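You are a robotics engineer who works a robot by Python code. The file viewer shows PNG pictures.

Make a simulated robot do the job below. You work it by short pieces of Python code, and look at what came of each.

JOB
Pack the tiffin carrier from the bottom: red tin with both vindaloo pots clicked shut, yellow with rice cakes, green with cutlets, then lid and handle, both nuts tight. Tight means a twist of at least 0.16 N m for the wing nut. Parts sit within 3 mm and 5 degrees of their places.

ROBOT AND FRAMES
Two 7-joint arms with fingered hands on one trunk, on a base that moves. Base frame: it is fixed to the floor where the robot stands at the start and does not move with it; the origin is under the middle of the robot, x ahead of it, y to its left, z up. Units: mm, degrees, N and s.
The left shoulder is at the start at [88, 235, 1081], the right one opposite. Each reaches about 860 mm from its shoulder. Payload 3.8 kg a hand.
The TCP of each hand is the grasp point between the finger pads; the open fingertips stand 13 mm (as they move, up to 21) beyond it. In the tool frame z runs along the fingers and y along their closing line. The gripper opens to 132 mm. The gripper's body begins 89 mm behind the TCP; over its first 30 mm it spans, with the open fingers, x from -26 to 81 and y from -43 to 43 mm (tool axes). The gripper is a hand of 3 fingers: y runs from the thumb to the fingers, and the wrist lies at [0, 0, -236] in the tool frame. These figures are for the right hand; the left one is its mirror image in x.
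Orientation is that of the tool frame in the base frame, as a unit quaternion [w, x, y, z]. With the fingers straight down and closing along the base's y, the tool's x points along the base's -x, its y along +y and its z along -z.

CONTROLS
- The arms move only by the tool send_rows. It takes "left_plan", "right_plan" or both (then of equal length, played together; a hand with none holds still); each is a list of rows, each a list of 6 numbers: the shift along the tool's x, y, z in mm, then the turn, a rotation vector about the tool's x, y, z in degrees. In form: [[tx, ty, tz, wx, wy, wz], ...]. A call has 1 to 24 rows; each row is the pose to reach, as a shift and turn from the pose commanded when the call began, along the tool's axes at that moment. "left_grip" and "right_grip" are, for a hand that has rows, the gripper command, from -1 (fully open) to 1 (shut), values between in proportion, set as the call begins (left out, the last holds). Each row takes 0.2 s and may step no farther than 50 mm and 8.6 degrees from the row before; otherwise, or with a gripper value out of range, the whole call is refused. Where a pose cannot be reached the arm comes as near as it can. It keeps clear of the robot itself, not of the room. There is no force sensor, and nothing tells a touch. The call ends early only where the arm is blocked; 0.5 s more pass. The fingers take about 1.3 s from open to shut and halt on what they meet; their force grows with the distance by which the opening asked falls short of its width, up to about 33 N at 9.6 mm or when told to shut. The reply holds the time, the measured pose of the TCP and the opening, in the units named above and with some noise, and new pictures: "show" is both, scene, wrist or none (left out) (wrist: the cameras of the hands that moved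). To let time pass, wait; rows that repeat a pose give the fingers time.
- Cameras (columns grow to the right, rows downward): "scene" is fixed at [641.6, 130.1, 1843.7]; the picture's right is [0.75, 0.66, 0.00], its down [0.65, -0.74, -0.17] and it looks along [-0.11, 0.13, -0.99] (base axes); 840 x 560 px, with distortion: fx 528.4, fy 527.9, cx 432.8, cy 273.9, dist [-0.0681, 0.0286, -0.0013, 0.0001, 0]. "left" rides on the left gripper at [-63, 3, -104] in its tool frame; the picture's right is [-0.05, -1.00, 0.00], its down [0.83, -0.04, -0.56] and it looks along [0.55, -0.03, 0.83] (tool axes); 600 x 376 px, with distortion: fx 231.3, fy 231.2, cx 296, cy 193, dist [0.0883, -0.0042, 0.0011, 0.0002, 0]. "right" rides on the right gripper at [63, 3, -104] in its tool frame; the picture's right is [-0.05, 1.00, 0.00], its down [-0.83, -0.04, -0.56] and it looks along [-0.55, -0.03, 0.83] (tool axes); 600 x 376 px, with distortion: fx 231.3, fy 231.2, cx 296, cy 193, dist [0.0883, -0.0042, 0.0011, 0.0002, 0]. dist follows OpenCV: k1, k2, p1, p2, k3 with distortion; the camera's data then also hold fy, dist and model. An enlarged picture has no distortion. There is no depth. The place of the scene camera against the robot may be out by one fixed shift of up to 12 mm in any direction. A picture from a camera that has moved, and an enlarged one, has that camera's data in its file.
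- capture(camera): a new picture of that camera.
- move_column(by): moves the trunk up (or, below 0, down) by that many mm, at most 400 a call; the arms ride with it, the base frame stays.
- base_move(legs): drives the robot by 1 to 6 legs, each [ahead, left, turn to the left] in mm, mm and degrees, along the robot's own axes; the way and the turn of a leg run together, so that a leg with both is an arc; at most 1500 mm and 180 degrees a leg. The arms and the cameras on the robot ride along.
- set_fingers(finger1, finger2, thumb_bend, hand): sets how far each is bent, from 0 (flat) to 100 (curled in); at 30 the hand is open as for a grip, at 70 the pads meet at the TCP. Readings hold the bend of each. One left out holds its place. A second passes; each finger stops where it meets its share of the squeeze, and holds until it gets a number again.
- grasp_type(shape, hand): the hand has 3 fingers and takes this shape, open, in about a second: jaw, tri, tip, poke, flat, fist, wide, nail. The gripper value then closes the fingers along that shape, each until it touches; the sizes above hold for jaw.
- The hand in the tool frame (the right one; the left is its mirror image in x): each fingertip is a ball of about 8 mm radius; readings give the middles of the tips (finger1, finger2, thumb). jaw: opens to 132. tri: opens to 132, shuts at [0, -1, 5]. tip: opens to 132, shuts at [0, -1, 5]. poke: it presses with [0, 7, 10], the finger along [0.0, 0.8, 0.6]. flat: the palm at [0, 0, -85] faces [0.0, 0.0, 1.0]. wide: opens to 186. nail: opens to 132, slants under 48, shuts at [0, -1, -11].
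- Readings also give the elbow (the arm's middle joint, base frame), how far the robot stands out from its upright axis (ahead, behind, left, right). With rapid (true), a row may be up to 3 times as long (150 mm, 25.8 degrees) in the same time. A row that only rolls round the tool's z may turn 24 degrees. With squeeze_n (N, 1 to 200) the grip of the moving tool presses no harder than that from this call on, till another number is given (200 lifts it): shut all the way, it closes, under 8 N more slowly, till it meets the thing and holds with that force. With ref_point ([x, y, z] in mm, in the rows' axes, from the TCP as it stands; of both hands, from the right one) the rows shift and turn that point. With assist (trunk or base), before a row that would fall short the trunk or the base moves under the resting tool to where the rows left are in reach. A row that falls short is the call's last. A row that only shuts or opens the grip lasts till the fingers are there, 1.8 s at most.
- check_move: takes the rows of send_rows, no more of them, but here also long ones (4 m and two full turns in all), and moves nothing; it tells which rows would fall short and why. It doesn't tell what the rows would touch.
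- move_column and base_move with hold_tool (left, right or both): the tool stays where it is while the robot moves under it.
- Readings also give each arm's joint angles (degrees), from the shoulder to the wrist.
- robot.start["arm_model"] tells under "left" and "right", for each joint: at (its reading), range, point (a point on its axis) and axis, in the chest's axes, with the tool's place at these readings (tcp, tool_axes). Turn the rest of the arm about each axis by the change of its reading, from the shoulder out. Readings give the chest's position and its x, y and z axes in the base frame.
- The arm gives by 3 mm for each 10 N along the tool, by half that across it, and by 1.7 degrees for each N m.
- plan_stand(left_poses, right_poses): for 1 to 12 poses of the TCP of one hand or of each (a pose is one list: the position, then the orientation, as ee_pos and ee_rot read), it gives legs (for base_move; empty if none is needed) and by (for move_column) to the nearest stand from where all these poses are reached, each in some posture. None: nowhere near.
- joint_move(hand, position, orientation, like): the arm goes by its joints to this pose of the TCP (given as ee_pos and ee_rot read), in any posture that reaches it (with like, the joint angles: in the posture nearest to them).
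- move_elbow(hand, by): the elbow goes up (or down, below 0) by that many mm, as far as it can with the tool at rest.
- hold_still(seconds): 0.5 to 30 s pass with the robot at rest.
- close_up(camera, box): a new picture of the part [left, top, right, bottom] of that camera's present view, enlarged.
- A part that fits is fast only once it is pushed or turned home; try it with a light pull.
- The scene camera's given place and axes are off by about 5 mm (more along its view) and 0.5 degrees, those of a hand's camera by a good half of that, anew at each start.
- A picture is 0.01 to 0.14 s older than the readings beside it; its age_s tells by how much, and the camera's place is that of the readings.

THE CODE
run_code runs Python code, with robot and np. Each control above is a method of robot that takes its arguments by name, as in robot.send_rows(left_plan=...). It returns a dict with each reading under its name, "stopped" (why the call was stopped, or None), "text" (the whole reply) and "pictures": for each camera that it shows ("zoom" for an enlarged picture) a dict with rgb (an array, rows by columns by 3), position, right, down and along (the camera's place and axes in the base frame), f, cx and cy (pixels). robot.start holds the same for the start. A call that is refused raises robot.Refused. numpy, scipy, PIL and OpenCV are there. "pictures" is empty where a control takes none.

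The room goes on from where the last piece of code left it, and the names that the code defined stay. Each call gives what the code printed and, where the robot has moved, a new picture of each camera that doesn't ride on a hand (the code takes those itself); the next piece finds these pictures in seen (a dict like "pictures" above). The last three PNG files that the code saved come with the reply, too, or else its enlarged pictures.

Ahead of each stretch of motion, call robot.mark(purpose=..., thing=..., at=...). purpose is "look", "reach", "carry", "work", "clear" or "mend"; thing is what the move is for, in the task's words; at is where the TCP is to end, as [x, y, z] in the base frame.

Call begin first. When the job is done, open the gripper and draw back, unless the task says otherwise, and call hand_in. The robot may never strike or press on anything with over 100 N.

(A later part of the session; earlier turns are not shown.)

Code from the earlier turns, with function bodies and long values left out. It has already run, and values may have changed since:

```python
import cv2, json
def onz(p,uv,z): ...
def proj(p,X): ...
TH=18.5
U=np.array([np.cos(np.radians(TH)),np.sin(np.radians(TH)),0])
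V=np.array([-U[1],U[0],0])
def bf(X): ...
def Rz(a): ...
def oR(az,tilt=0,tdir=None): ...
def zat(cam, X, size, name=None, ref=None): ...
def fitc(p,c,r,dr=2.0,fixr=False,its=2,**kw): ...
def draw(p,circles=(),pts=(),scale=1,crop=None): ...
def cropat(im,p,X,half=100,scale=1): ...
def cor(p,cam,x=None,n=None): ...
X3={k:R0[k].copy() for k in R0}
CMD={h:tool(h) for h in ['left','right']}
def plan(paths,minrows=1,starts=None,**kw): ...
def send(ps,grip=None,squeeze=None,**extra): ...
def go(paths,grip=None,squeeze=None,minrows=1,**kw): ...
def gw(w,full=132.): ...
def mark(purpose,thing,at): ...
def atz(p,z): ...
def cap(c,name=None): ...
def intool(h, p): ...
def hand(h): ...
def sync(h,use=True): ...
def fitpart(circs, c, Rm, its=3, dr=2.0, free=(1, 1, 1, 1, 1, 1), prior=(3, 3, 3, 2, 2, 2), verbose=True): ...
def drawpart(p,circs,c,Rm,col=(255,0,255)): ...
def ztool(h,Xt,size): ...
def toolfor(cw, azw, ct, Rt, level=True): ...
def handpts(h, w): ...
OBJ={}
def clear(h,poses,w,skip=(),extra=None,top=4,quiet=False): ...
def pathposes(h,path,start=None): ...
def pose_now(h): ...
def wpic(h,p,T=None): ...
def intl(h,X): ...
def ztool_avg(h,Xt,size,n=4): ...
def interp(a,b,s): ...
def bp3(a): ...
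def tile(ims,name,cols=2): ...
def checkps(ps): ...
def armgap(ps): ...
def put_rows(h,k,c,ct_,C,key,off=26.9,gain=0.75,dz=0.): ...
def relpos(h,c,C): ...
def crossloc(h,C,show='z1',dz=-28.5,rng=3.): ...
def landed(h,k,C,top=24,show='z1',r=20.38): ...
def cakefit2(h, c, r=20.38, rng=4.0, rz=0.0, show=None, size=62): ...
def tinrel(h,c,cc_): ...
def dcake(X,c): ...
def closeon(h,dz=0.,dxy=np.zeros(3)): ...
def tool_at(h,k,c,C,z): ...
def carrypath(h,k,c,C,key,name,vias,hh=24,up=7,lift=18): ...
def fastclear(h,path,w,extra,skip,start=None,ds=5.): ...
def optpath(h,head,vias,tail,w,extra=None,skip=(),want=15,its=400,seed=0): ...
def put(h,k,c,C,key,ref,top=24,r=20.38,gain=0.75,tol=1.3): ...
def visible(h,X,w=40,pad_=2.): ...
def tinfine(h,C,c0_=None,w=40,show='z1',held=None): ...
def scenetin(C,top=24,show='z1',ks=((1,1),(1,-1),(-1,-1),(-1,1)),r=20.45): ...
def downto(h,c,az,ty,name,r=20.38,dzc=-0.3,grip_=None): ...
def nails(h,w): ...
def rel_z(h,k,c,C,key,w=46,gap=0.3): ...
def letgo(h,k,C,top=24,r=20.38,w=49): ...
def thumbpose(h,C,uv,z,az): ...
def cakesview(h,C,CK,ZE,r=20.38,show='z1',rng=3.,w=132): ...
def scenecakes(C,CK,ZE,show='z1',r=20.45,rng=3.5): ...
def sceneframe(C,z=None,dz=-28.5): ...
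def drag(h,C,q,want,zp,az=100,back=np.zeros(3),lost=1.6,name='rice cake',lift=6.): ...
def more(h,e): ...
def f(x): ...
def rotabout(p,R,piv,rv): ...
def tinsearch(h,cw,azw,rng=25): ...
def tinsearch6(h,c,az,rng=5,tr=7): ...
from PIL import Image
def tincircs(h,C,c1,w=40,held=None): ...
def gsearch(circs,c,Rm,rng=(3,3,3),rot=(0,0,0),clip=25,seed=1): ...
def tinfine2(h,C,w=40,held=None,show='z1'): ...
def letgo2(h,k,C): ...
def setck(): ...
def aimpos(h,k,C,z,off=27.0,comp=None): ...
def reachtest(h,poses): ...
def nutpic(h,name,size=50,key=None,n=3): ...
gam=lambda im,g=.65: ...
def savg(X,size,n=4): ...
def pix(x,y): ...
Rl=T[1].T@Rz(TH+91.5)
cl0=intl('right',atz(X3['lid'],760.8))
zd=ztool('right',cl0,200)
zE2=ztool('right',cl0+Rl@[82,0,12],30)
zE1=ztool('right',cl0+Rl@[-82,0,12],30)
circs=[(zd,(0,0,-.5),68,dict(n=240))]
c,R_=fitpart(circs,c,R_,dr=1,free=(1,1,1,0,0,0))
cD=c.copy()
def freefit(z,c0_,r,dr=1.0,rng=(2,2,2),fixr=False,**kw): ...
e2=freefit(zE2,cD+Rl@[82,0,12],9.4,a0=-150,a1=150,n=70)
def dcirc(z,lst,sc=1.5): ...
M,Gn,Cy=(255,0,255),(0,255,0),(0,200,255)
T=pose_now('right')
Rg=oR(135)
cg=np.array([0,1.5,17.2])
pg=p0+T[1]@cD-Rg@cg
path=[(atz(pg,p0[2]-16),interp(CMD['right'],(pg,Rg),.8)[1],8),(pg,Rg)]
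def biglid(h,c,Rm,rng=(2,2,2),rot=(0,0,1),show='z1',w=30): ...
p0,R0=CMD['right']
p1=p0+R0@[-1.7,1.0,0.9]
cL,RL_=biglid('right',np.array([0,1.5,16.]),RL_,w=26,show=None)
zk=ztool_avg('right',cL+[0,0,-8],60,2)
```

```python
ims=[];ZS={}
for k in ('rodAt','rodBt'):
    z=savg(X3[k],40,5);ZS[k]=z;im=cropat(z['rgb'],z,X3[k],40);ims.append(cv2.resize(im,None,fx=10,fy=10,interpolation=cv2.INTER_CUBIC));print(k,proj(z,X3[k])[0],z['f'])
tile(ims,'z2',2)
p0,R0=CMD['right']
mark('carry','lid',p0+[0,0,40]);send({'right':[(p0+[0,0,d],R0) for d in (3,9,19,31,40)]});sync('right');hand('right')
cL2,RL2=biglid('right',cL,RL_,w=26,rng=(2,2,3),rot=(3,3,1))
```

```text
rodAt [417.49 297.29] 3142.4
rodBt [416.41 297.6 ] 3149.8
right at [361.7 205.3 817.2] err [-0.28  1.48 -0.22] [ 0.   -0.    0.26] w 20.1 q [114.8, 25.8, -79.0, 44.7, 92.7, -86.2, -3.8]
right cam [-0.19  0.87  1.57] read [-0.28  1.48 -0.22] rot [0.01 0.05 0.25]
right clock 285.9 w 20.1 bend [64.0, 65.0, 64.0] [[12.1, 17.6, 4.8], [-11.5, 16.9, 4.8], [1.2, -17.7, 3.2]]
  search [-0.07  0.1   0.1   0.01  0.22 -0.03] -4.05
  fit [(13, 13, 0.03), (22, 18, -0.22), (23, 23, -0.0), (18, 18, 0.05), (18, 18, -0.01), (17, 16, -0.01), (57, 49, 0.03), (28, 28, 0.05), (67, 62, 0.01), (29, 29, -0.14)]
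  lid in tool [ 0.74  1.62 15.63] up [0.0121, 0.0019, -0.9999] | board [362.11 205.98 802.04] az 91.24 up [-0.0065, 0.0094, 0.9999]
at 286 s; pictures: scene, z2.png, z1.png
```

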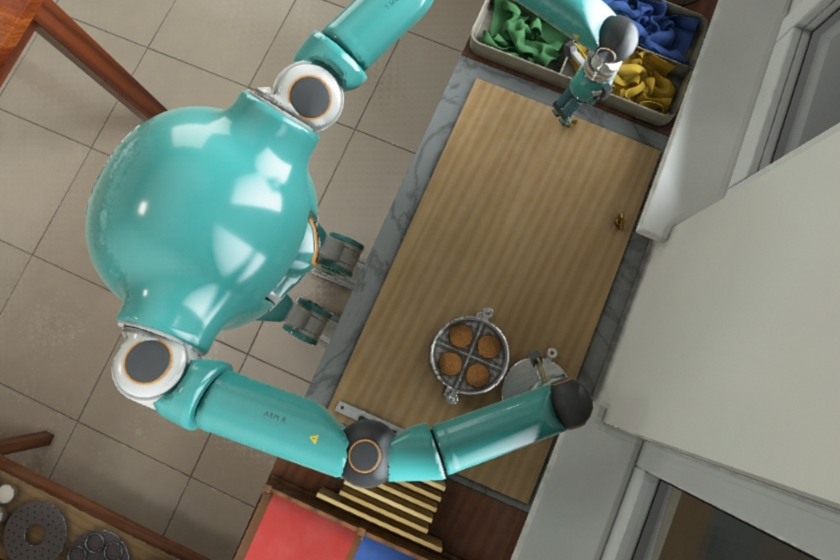

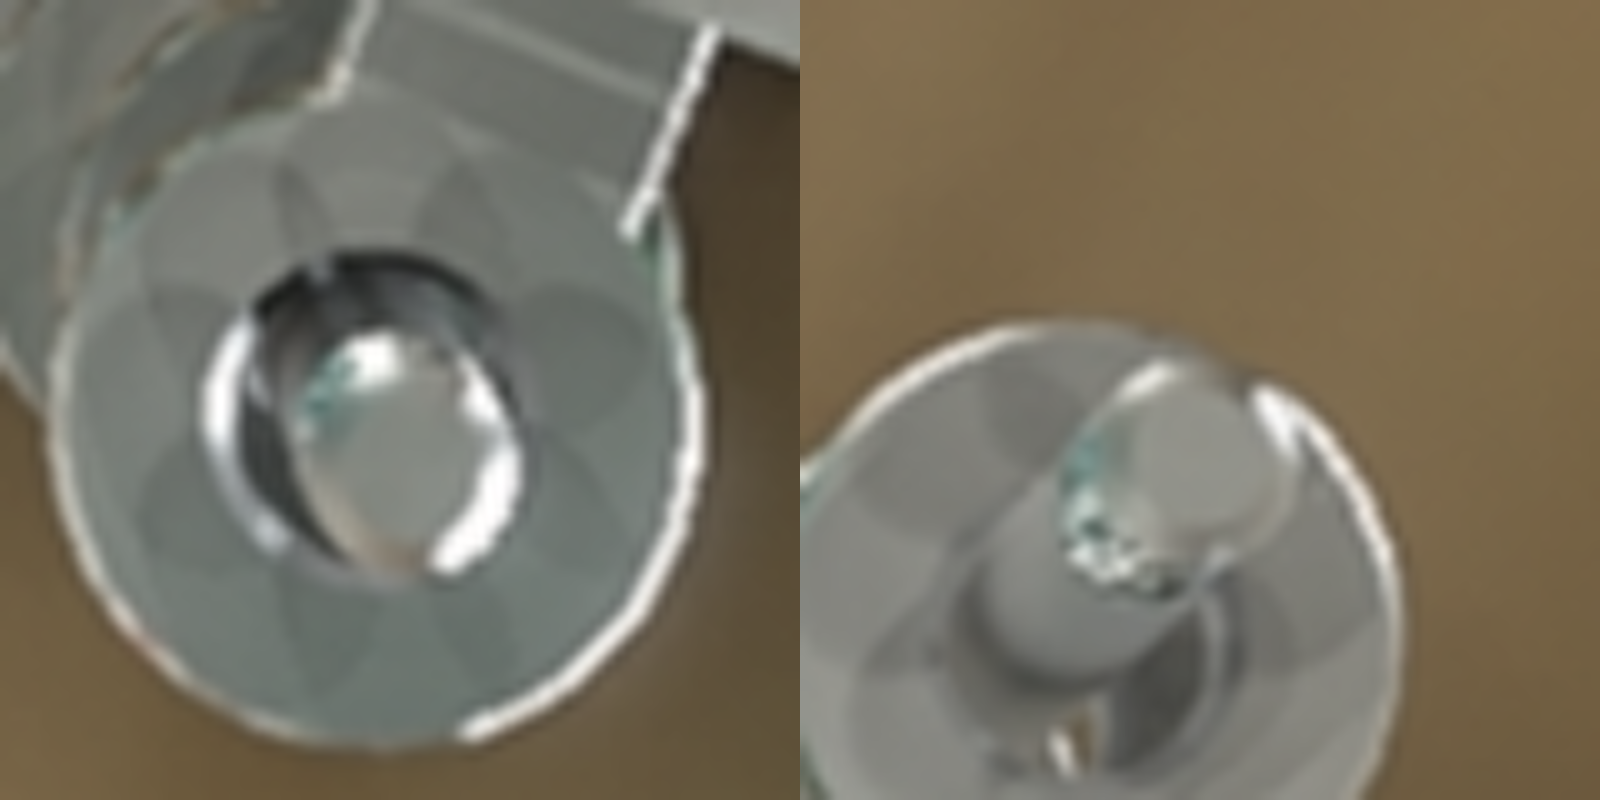

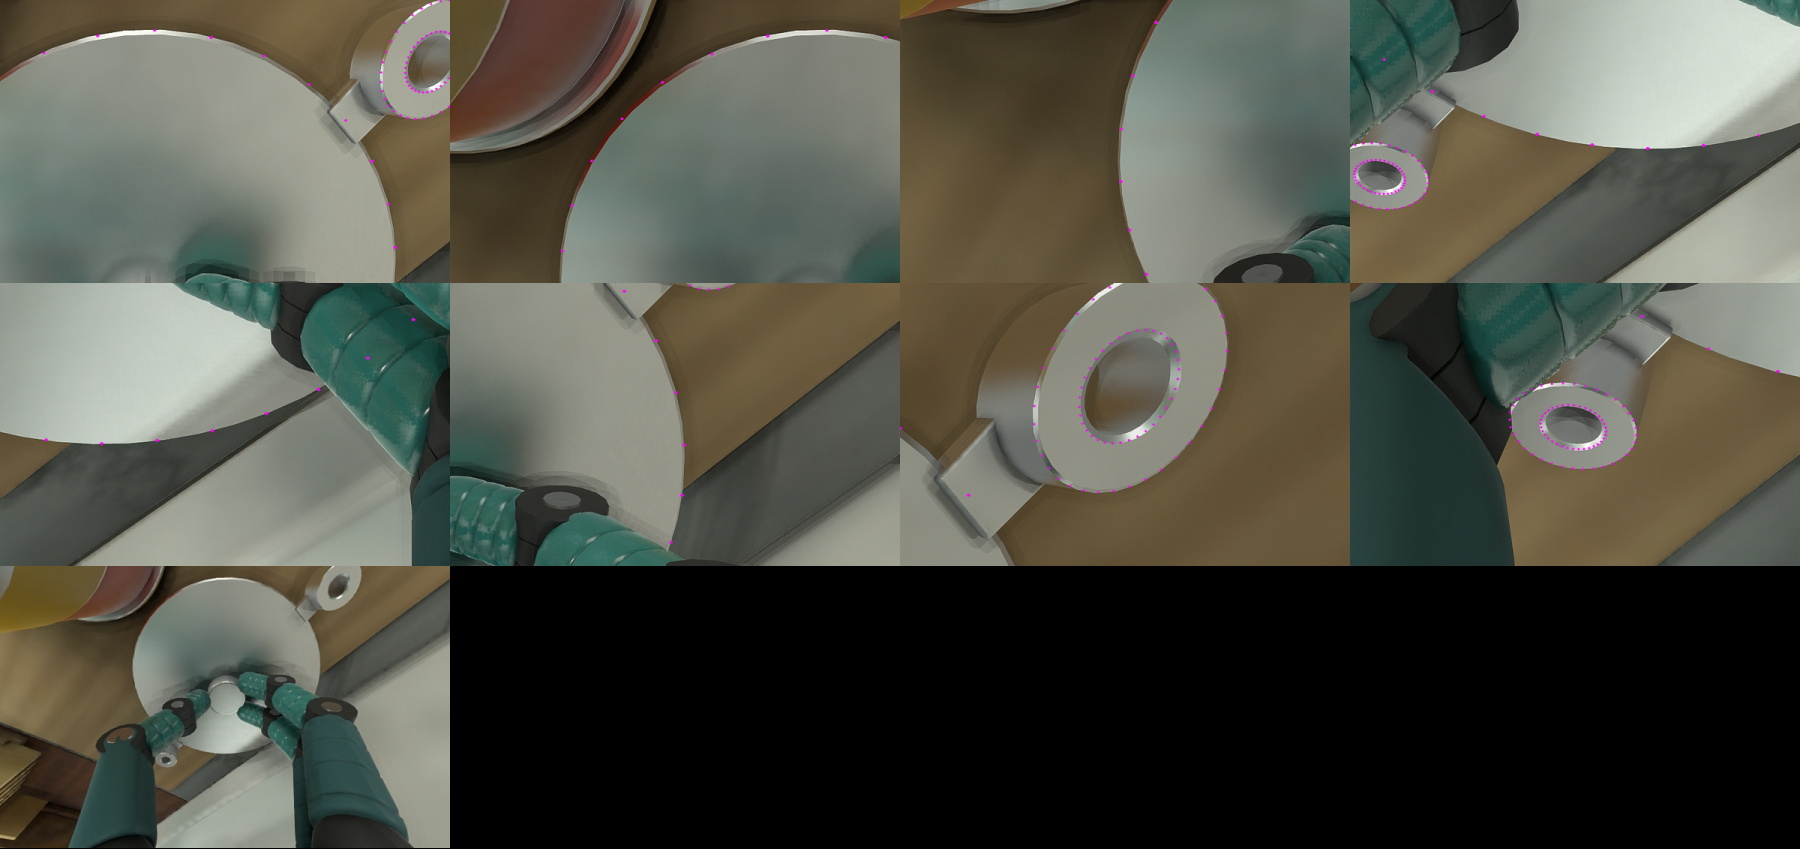

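```python
for k,(x,y) in (('rodAt',(408,470)),('rodBt',(393,455))):
    z=ZS[k];q=proj(z,X3[k])[0].astype(int);X=onz(z,np.array([q[0]-40+(x+.5)/10-.5,q[1]-40+(y+.5)/10-.5]),940.8);print(k,bf(X3[k]),'->',bf(X));X3[k]=X
d=X3['rodBt']-X3['rodAt'];ba=np.degrees(np.arctan2(d[1],d[0]))-TH;RC=(X3['rodAt']+X3['rodBt'])/2;print(np.linalg.norm(d),ba,bf(RC))
for k in ('rodAt','rodBt'): OBJ[k]=(X3[k],3.1,757,940.8,None)
OBJ['grE1']=(X3['rodAt'],9.5,880,900.5,None);OBJ['grE2']=(X3['rodBt'],9.5,880,900.5,None)
for k in ('lid','lidknob','lidE1','lidE2'): OBJ.pop(k)
def lidpts(c,Rm):
    P=[[66*np.cos(a),66*np.sin(a),-2,2] for a in np.arange(0,6.28,.1)]+[[r*np.cos(a),r*np.sin(a),-2,2] for a in np.arange(0,6.28,.2) for r in (30,50)]+[[s*82+7.5*np.cos(a),7.5*np.sin(a),zz,2] for s in (1,-1) for a in np.arange(0,6.28,.5) for zz in (-2,10)]
    P=np.array(P);return np.c_[c+P[:,:3]@Rm.T,P[:,3]]
ex=lidpts(cL2,RL2)
ph,Rh=toolfor(atz(RC,940.8+4+12),ba,cL2,RL2,level=False);print(bf(ph))
p0,R0=CMD['right']
path=[(atz(p0,900)-7*U+2*V,R0,20),(atz(p0,ph[2]+6)-16*U+4*V,interp((p0,R0),(ph,Rh),.5)[1],38),(ph+[0,0,4]+20*U,Rh,15),(ph,Rh)]
clear('right',pathposes('right',path),22,extra=ex,top=6)
ps=plan({'right':path},v=26);print(checkps(ps))
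```

```text
rodAt [209.46 141.23 940.81] -> [210.07 139.63 940.8 ]
rodBt [210.39 305.17 940.81] -> [210.46 303.81 940.8 ]
164.17789395480082 89.8657725014512 [210.26 221.72 940.8 ]
[209.72 219.91 972.42]
  clear right [('sillR', 3.9), ('gr', 5.6), ('yel', 10.5), ('rodBt', 12.6), ('rodAt', 12.6), ('stack', 16.1)]
14 rows; every row is in reach
True
at 286 s; pictures: scene
```

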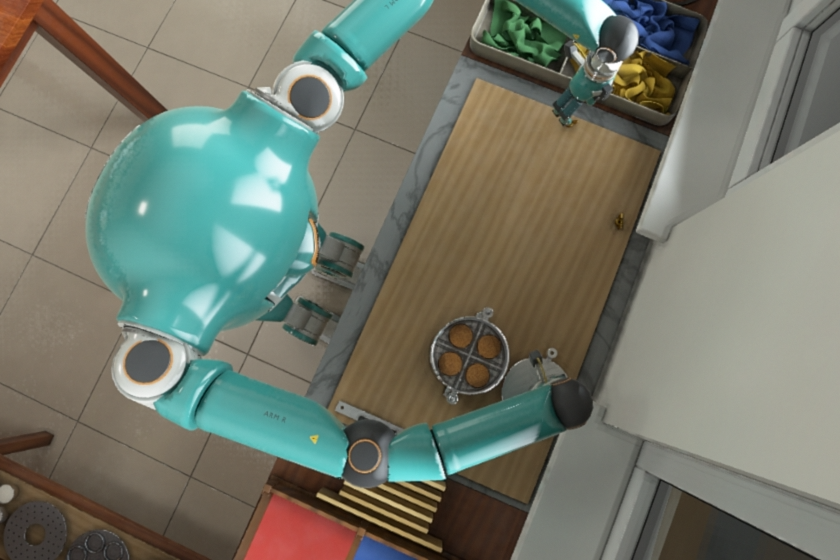

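```python
path=[(atz(p0,850)-5*U,R0,10),(atz(p0,ph[2]+4)-3*U+2*V,interp((p0,R0),(ph,Rh),.5)[1],38),(ph+[0,0,3]+20*U,Rh,15),(ph,Rh)]
o=clear('right',pathposes('right',path),22,extra=ex,top=6);assert o[0][1]>3
ps=plan({'right':path},v=26);assert checkps(ps)
mark('carry','lid',ph);send(ps);sync('right');hand('right')
cL3,RL3=biglid('right',cL2,RL2,w=26,rng=(1.5,1.5,1.5),rot=(2,2,1))
T=pose_now('right');sB=T[0]+T[1]@(cL3+RL3@[82,0,12.25]);sA=T[0]+T[1]@(cL3+RL3@[-82,0,12.25]);print('hand: B',bf(sB)-bf(X3['rodBt']),'A',bf(sA)-bf(X3['rodAt']))
z=savg(atz(RC,960),230,3);Image.fromarray(draw(z,[(sB,9.4),(sA,9.4),(T[0]+T[1]@cL3,68)],scale=1.5)).save('z2.png')
```

```text
clear right [('sillR', 3.9), ('gr', 11.2), ('yel', 11.3), ('rodBt', 12.5), ('rodAt', 12.5), ('stack', 14.5)]
15 rows; every row is in reach
right at [210.3 219.7 971.8] err [ 0.62 -0.05 -0.62] [-0.17 -0.04  0.07] w 20.1 q [124.4, 44.6, -70.3, 91.0, 103.4, -98.0, 29.7]
right cam [ 0.2  -0.81 -0.91] read [ 0.62 -0.05 -0.62] rot [-0.1   0.    0.09]
right clock 289.3 w 20.1 bend [64.0, 65.0, 64.0] [[12.1, 17.6, 4.8], [-11.5, 16.9, 4.8], [1.2, -17.7, 3.2]]
  search [ 0.01 -0.21 -0.56  0.2  -0.31  0.16] -4.13
  fit [(10, 10, 0.01), (20, 10, -0.29), (23, 23, -0.18), (18, 18, 0.03), (18, 18, -0.05), (17, 17, -0.02), (57, 53, 0.06), (26, 26, 0.06), (68, 46, 0.0), (34, 34, 0.02)]
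  lid in tool [ 0.76  1.6  15.46] up [0.0093, 0.0022, -1.0] | board [210.3  221.58 956.74] az 90.01 up [0.0027, -0.0002, 1.0]
hand: B [-0.14 -0.24 28.21] A [ 0.29 -0.06 28.17]
at 289 s; pictures: scene, z1.png, z2.png
```

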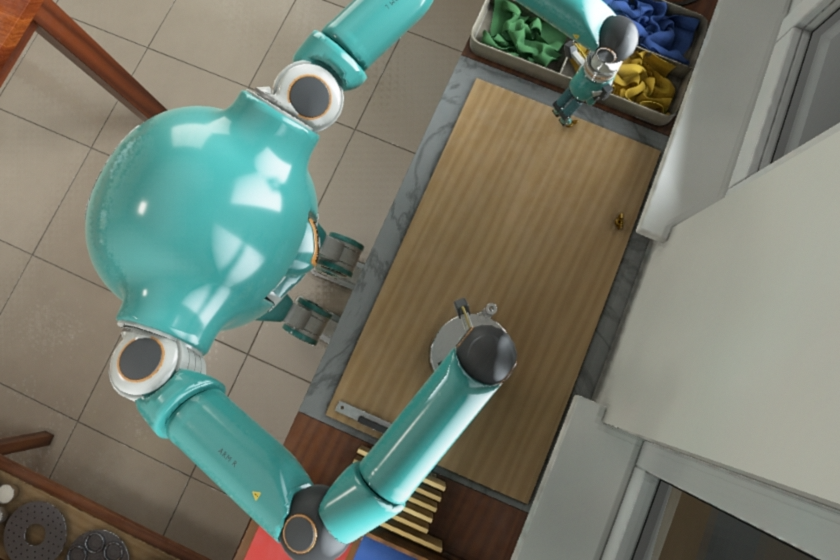

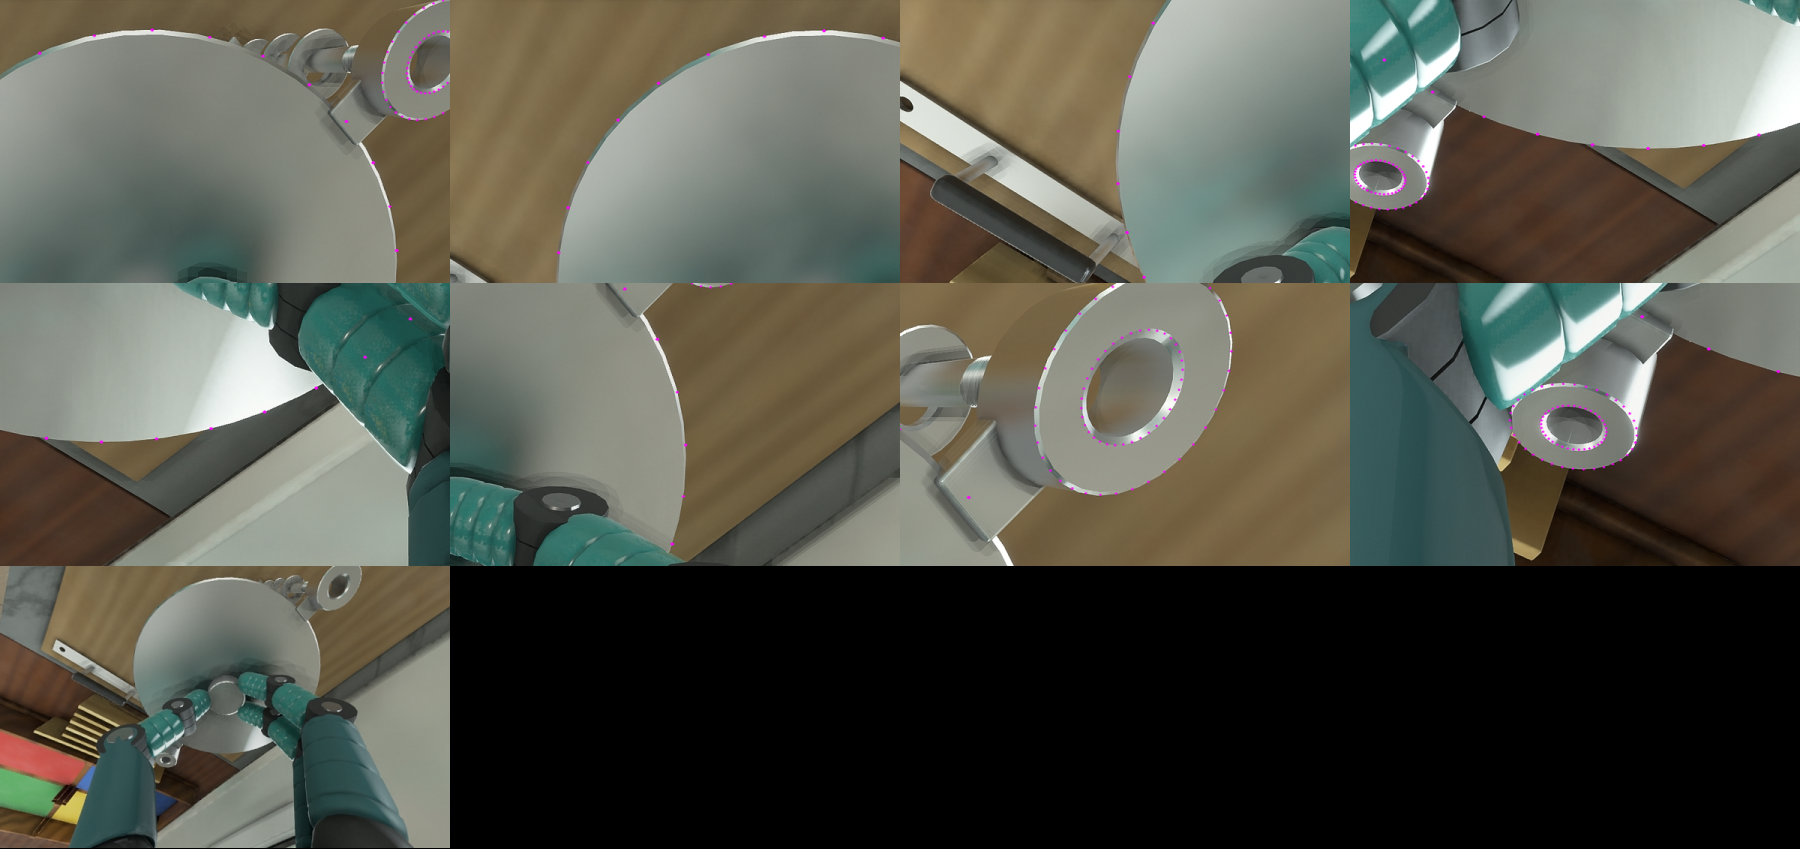

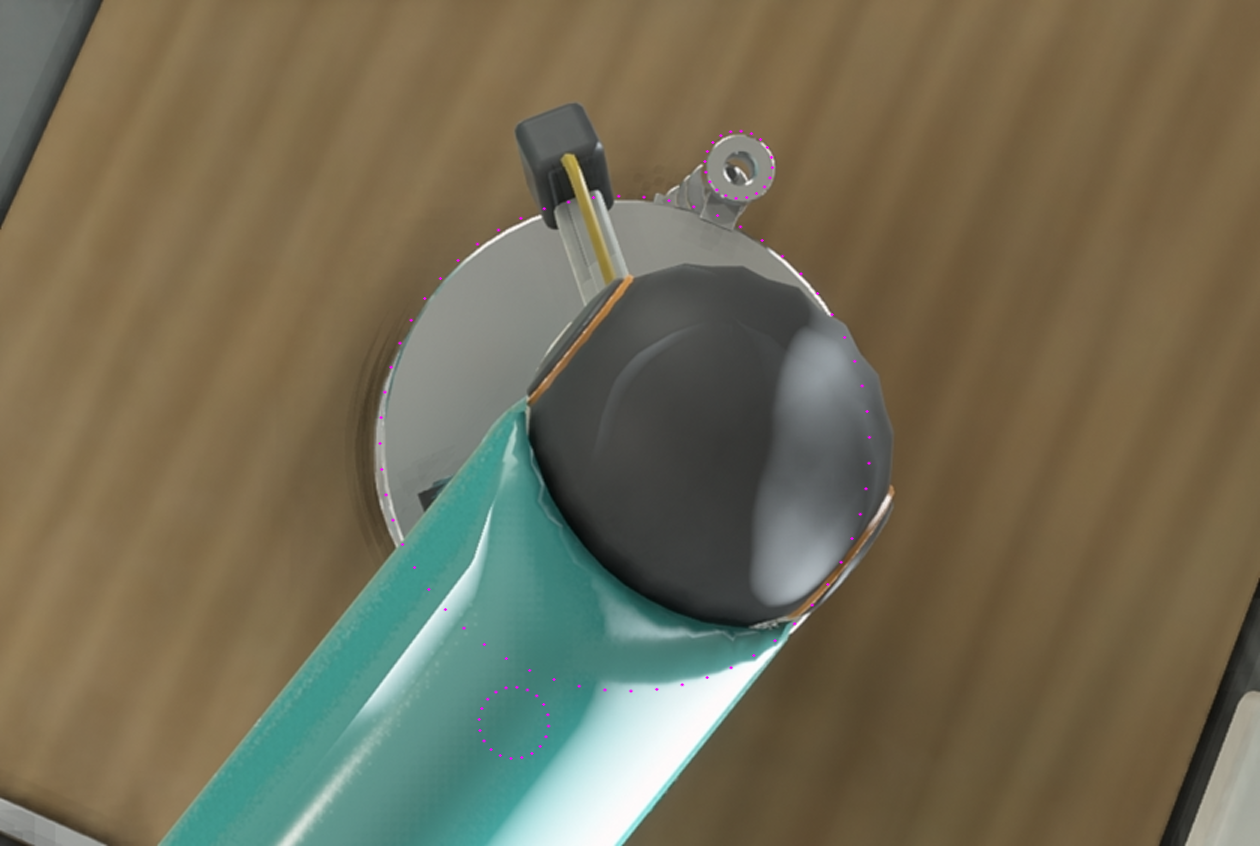

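```python
def sleevecheck(show='z1'):
    T=pose_now('right');sB=T[0]+T[1]@(cL3+RL3@[82,0,12.25]);sC=T[0]+T[1]@(cL3+RL3@[0,0,-.5])
    z=savg(sB,40,4);f=fitc(z,sB,9.4,2.0,its=3,n=90);print('B scene',bf(f['c'])-bf(X3['rodBt']),round(f['r'],2),f['n'],'hand',bf(sB)-bf(X3['rodBt']))
    z2=savg(sC,175,3);g=fitc(z2,sC,68,2.0,its=3,n=120,a0=TH+45,a1=TH+200,fixr=True);print('disc scene',bf(g['c'])-bf(RC),g['n'],'hand',bf(sC)-bf(RC))
    zb=wpic('right',zat('right',atz(X3['rodBt'],925),34,ref=wpic('right',cap('right'))))
    if show: tile([cv2.resize(cropat(draw(z,[(f['c'],f['r'])]),z,f['c'],60),None,fx=5,fy=5,interpolation=cv2.INTER_CUBIC),draw(zb,[(atz(X3['rodBt'],zz),3.05) for zz in (928,900.4)]+[(atz(X3['rodBt'],900.4)+1.4*U-.7*V,9.4)],scale=1.5)],show,2)
    return f['c']-X3['rodBt']
e=sleevecheck()
```

```text
B scene [ 0.86 -0.88 28.21] 9.52 76 hand [-0.14 -0.24 28.21]
disc scene [ 1.06 -0.93 15.44] 73 hand [ 0.04 -0.15 15.44]
at 289 s; pictures: z1.png
```

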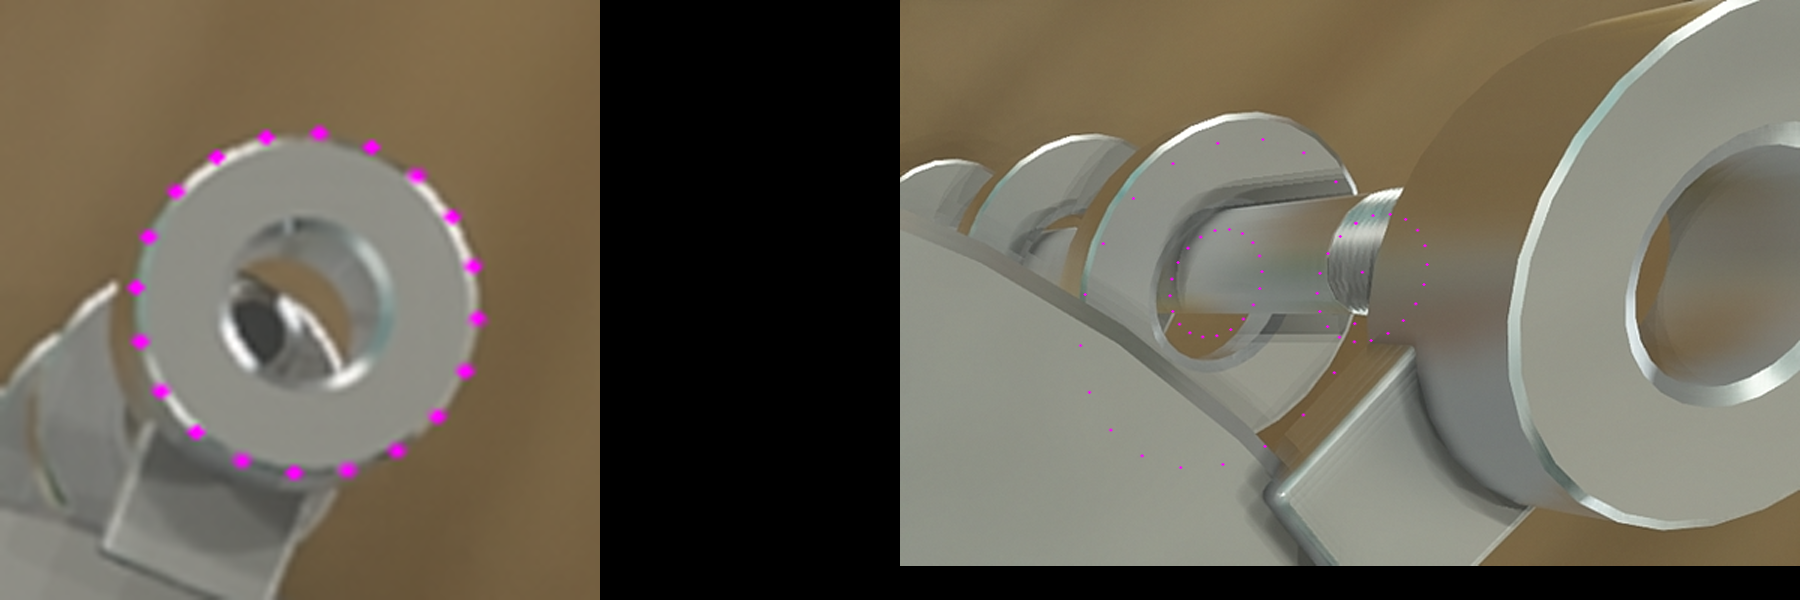

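```python
p0,R0=CMD['right'];d=-0.95*U+0.9*V;R1=Rz(-0.1)@R0
send({'right':[(p0+d+[0,0,-4.5],R1),(p0+d+[0,0,-9],R1)]});sync('right',False)
e=sleevecheck()
```

```text
right at [208.6 220.4 963.3] err [ 0.06 -0.5  -0.18] [-0.12  0.07  0.04] w 20.1 q [123.7, 44.3, -70.6, 91.7, 102.8, -97.4, 30.2]
right cam [-0.17 -0.33 -1.17] read [ 0.06 -0.5  -0.18] rot [-0.11  0.09  0.11]
B scene [-0.48  1.04 18.95] 9.53 78 hand [-1.26  0.59 18.95]
disc scene [-0.35  1.03  6.19] 70 hand [-1.18  0.68  6.19]
at 290 s; pictures: scene, z1.png
```

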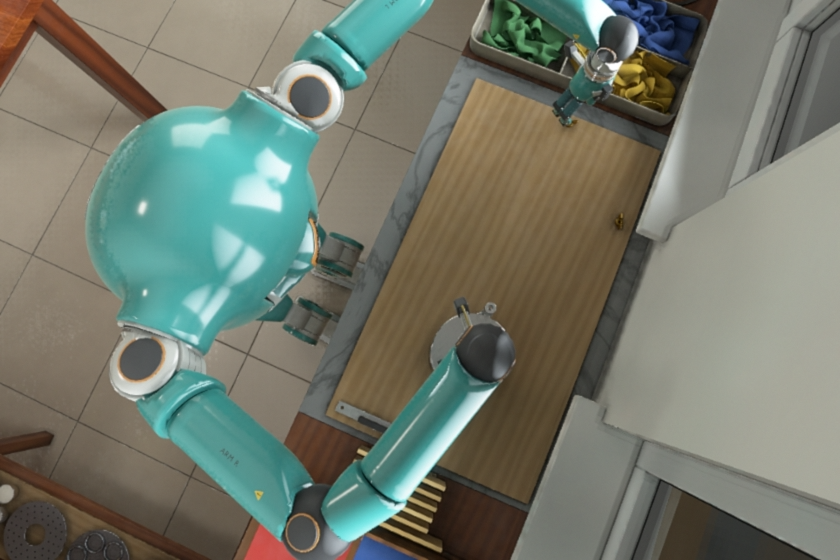

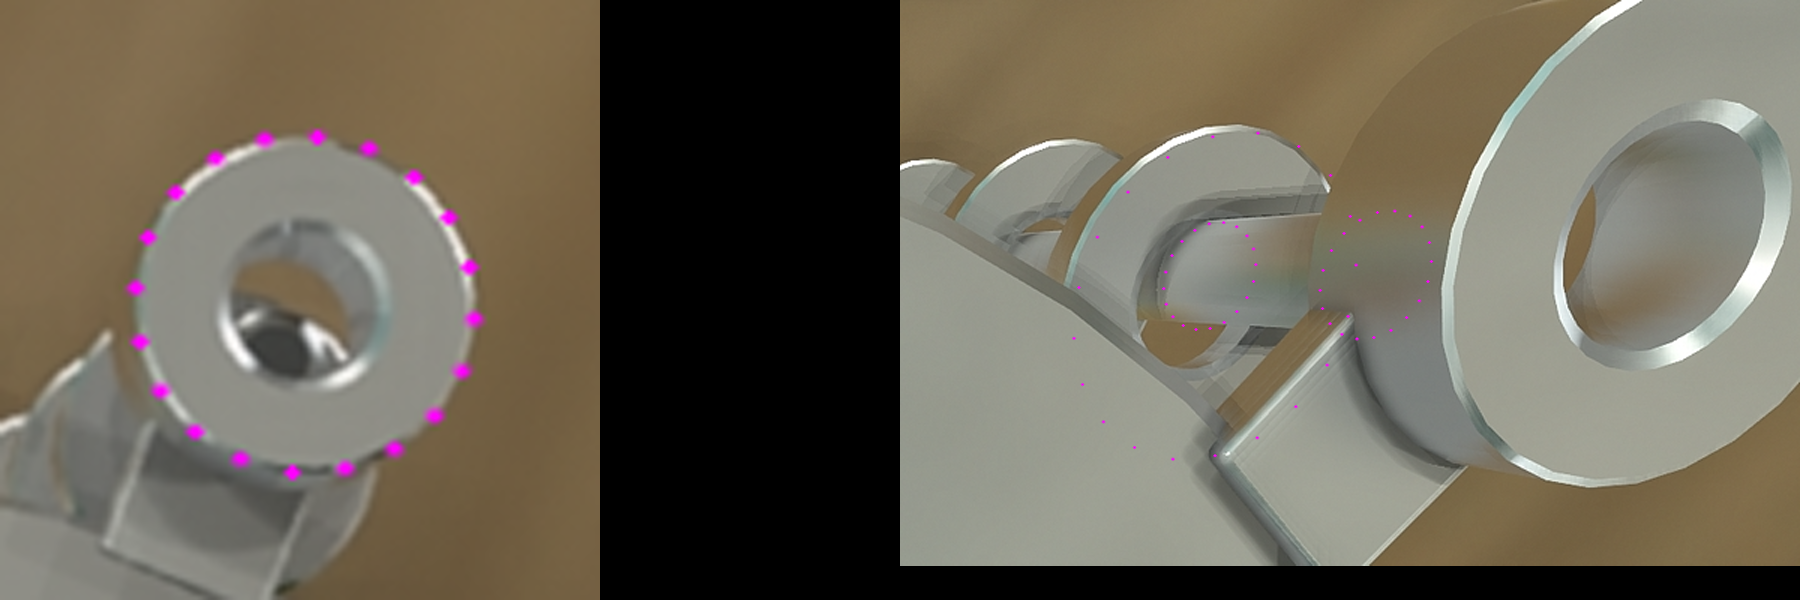

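```python
p0,R0=CMD['right'];d=0.25*U-0.55*V
send({'right':[(p0+d+[0,0,-zz],R0) for zz in (1.5,3.5,5.5,8)]});sync('right',False);hand('right')
cL4,RL4=biglid('right',cL3,RL3,w=26,rng=(1.5,1.5,3),rot=(3,3,1),show=None)
e=sleevecheck()
```

```text
right at [209.1 221.7 955. ] err [-0.35  1.24 -0.48] [-0.01  0.05  0.26] w 20.1 q [122.9, 44.3, -70.8, 92.1, 102.1, -96.7, 30.3]
right cam [ 0.43 -0.24  0.47] read [-0.35  1.24 -0.48] rot [-0.04  0.09  0.21]
right clock 291.1 w 20.1 bend [64.0, 65.0, 64.0] [[12.1, 17.6, 4.8], [-11.5, 16.9, 4.8], [1.2, -17.7, 3.2]]
  search [-0.   -0.16 -0.32  0.01 -0.15  0.06] -4.09
  fit [(11, 11, 0.01), (22, 16, -0.22), (23, 23, -0.09), (18, 18, 0.04), (18, 18, -0.05), (17, 17, -0.02), (57, 55, 0.08), (32, 32, 0.01), (66, 47, -0.01), (34, 34, 0.02)]
  lid in tool [ 0.77  1.75 15.63] up [0.0121, 0.0044, -0.9999] | board [209.74 222.66 939.86] az 89.95 up [0.0037, 0.0022, 1.0]
B scene [-0.13  0.99 11.59] 9.53 77 hand [-0.85  0.71 11.59]
disc scene [ 0.12  1.05 -1.27] 70 hand [-0.62  0.82 -1.27]
at 291 s; pictures: scene, z1.png
```

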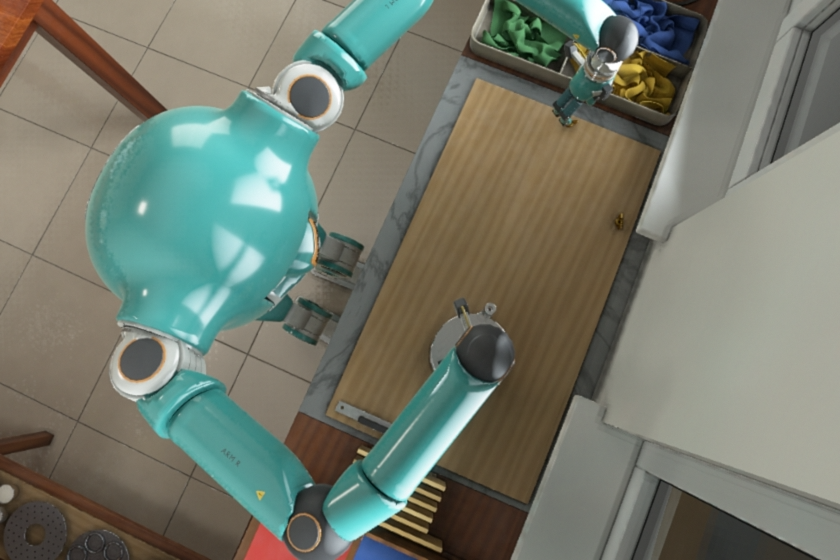

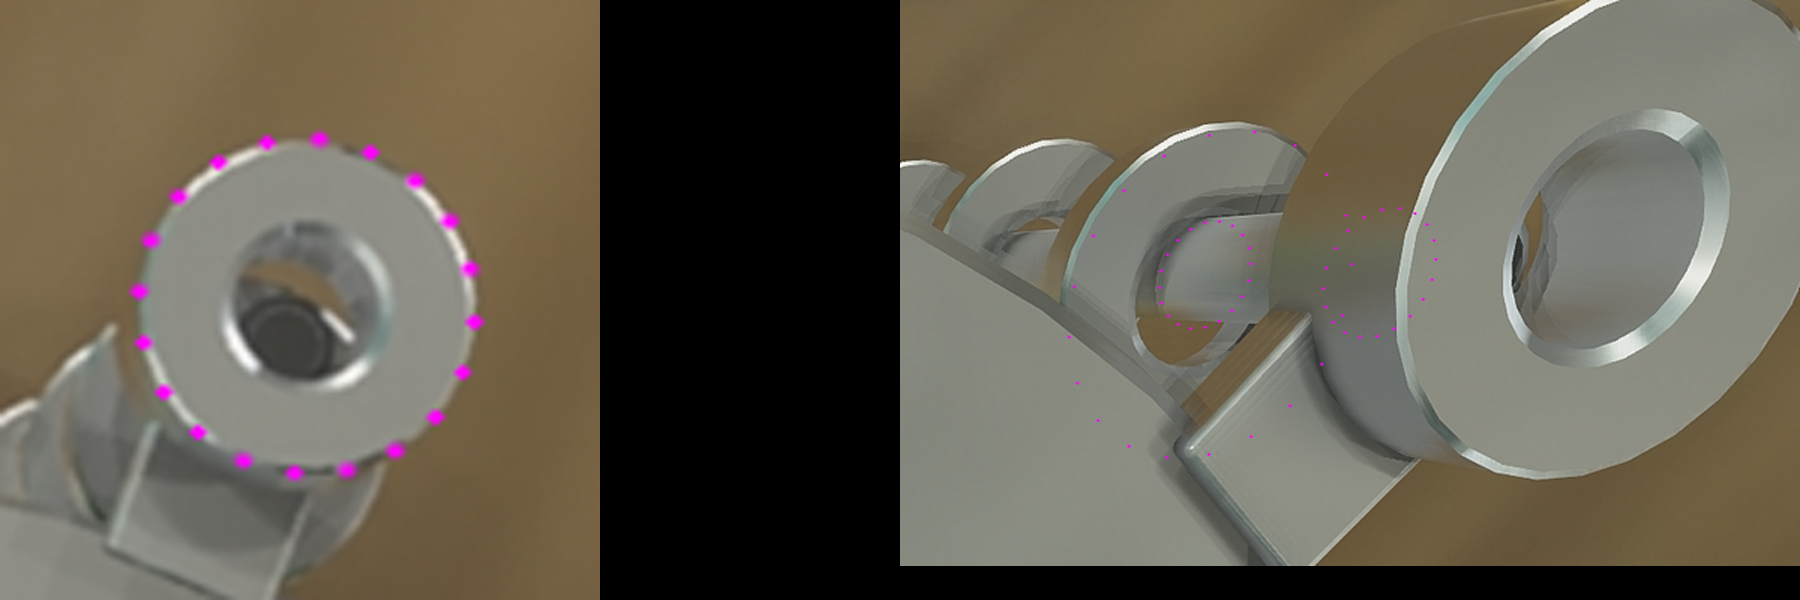

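```python
p0,R0=CMD['right'];d=-0.8*V
mark('carry','lid',p0+d+[0,0,-30.3])
send({'right':[(p0+d*min(1,zz/6)+[0,0,-zz],R0) for zz in (3,8,14,20,25,28,29.5,30.3)]});sync('right',False);hand('right')
cL4,RL4=biglid('right',cL3,RL3,w=26,rng=(1.5,1.5,3),rot=(3,3,1),show=None)
e=sleevecheck(None);pr=cap('right')
zb=wpic('right',zat('right',atz(X3['rodBt'],922),50,ref=wpic('right',pr)));tile([cv2.resize(zb['rgb'],None,fx=1.5,fy=1.5),pr['rgb']],'z1',2)
```

```text
right at [209.6 219.7 925. ] err [ 0.49  0.3  -0.18] [-0.03 -0.07  0.26] w 20.1 q [121.5, 44.7, -73.3, 93.9, 100.7, -93.4, 30.7]
right cam [ 0.49 -1.21  1.29] read [ 0.49  0.3  -0.18] rot [-0.05 -0.03  0.19]
right clock 292.8 w 20.1 bend [64.0, 65.0, 64.0] [[12.1, 17.6, 4.8], [-11.5, 16.9, 4.8], [1.2, -17.7, 3.2]]
  search [ 0.02  0.53  0.39 -0.13  0.72 -0.34] -3.89
  fit [(10, 10, 0.04), (22, 18, -0.21), (23, 23, -0.05), (18, 18, 0.06), (18, 18, -0.06), (17, 17, -0.01), (54, 49, 0.09), (30, 30, -0.1), (55, 40, 0.02), (32, 32, -0.04)]
  lid in tool [ 0.69  1.78 15.59] up [0.0172, -0.0009, -0.9999] | board [209.95 220.96 910.04] az 89.95 up [-0.0056, 0.003, 1.0]
B scene [  0.03  -0.34 -18.33] 9.55 75 hand [ -0.71  -0.93 -18.33]
disc scene [  0.22  -0.29 -31.12] 76 hand [ -0.49  -0.84 -31.12]
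at 293 s; pictures: scene, z1.png
```

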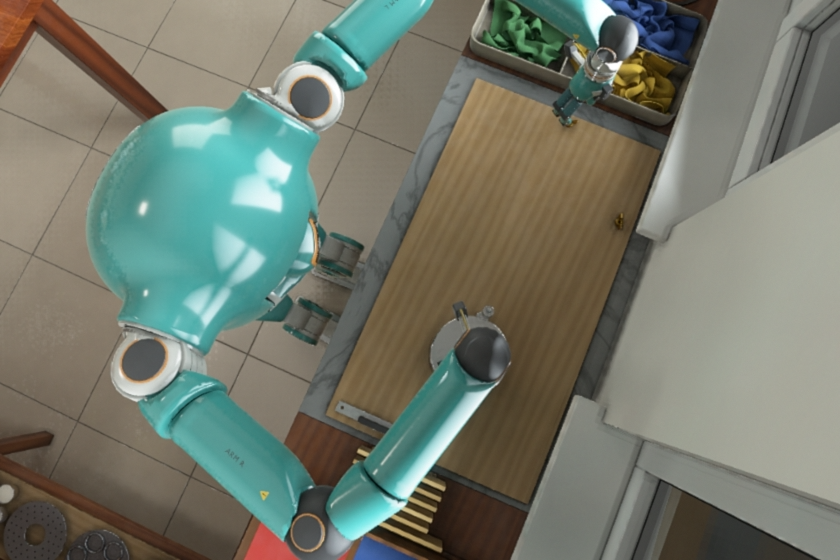

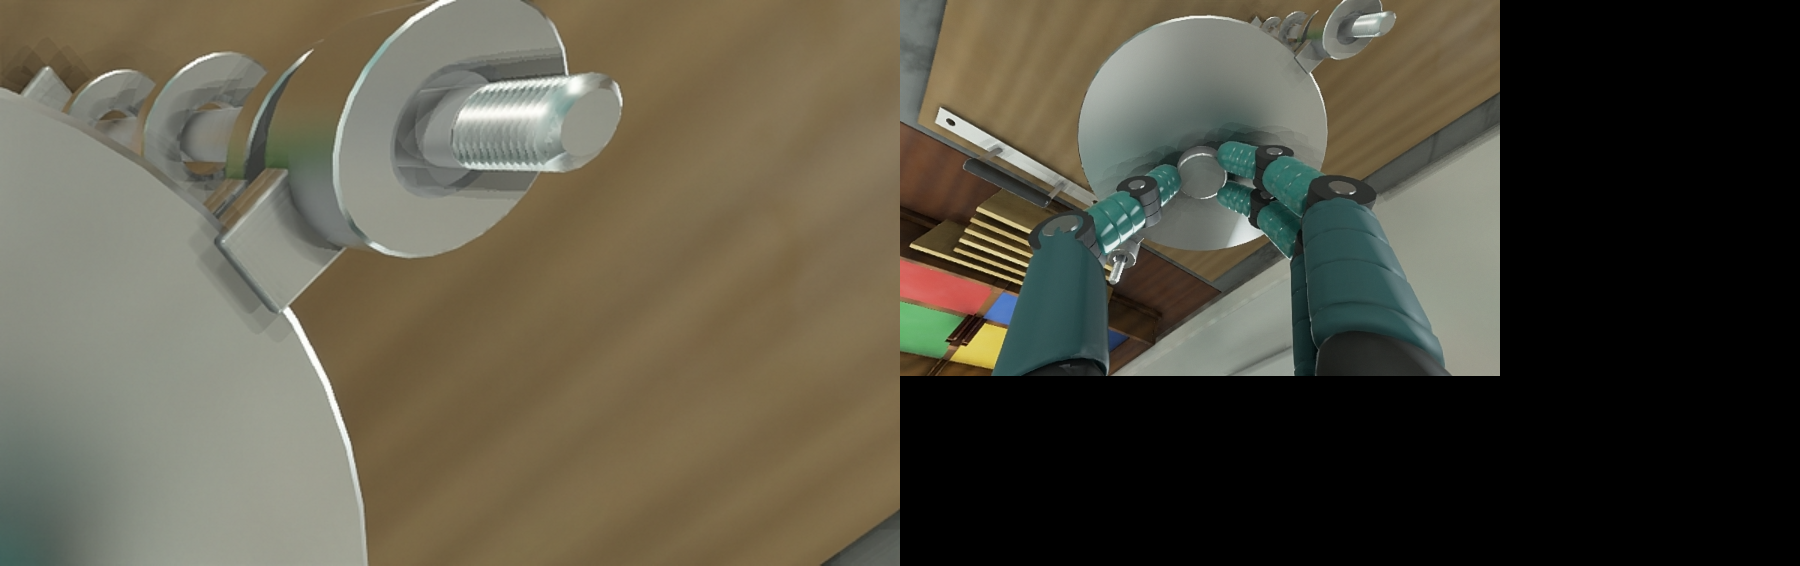

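```python
OBJ['lid']=(atz(RC,910),68,906,910.2,None);OBJ['lidknob']=(atz(RC,910),14,906,922.5,None)
OBJ['lidE1']=(X3['rodAt'],9.5,880,922.5,None);OBJ['lidE2']=(X3['rodBt'],9.5,880,922.5,None)
for k in ('c1','c2','c3','c4','grE1','grE2'): OBJ.pop(k,None)
sc=cor(cap('scene'),'scene');o=np.array(sc['position'])
def scenevis(h,P,w,X):
    H=handpts(h,w);Xh=P[0]+H[:,:3]@P[1].T;d=(X-o)/np.linalg.norm(X-o);v=Xh-o;return (np.linalg.norm(v-np.outer(v@d,d),axis=1)-H[:,3]).min()
for az in (90,270): print(az,scenevis('right',(atz(RC,990),oR(az)),14,atz(X3['rodBt'],948)))
zh=savg(atz(X3['handle'],775),150,3);print(bf(X3['handle']),bf(X3['h1']),bf(X3['h2']))
zh2=wpic('right',zat('right',atz(X3['handle'],780),130,ref=wpic('right',pr)))
Image.fromarray(cv2.resize(zh['rgb'],None,fx=1.6,fy=1.6,interpolation=cv2.INTER_CUBIC)).save('z1.png')
Image.fromarray(cv2.resize(zh2['rgb'],None,fx=2.2,fy=2.2,interpolation=cv2.INTER_CUBIC)).save('z2.png')
```

```text
90 -5.598412084185789
270 -2.667372674389803
[105.74  24.86 759.  ] [ 21.62  29.5  760.93] [185.7   28.19 760.96]
at 293 s; pictures: z1.png, z2.png
```

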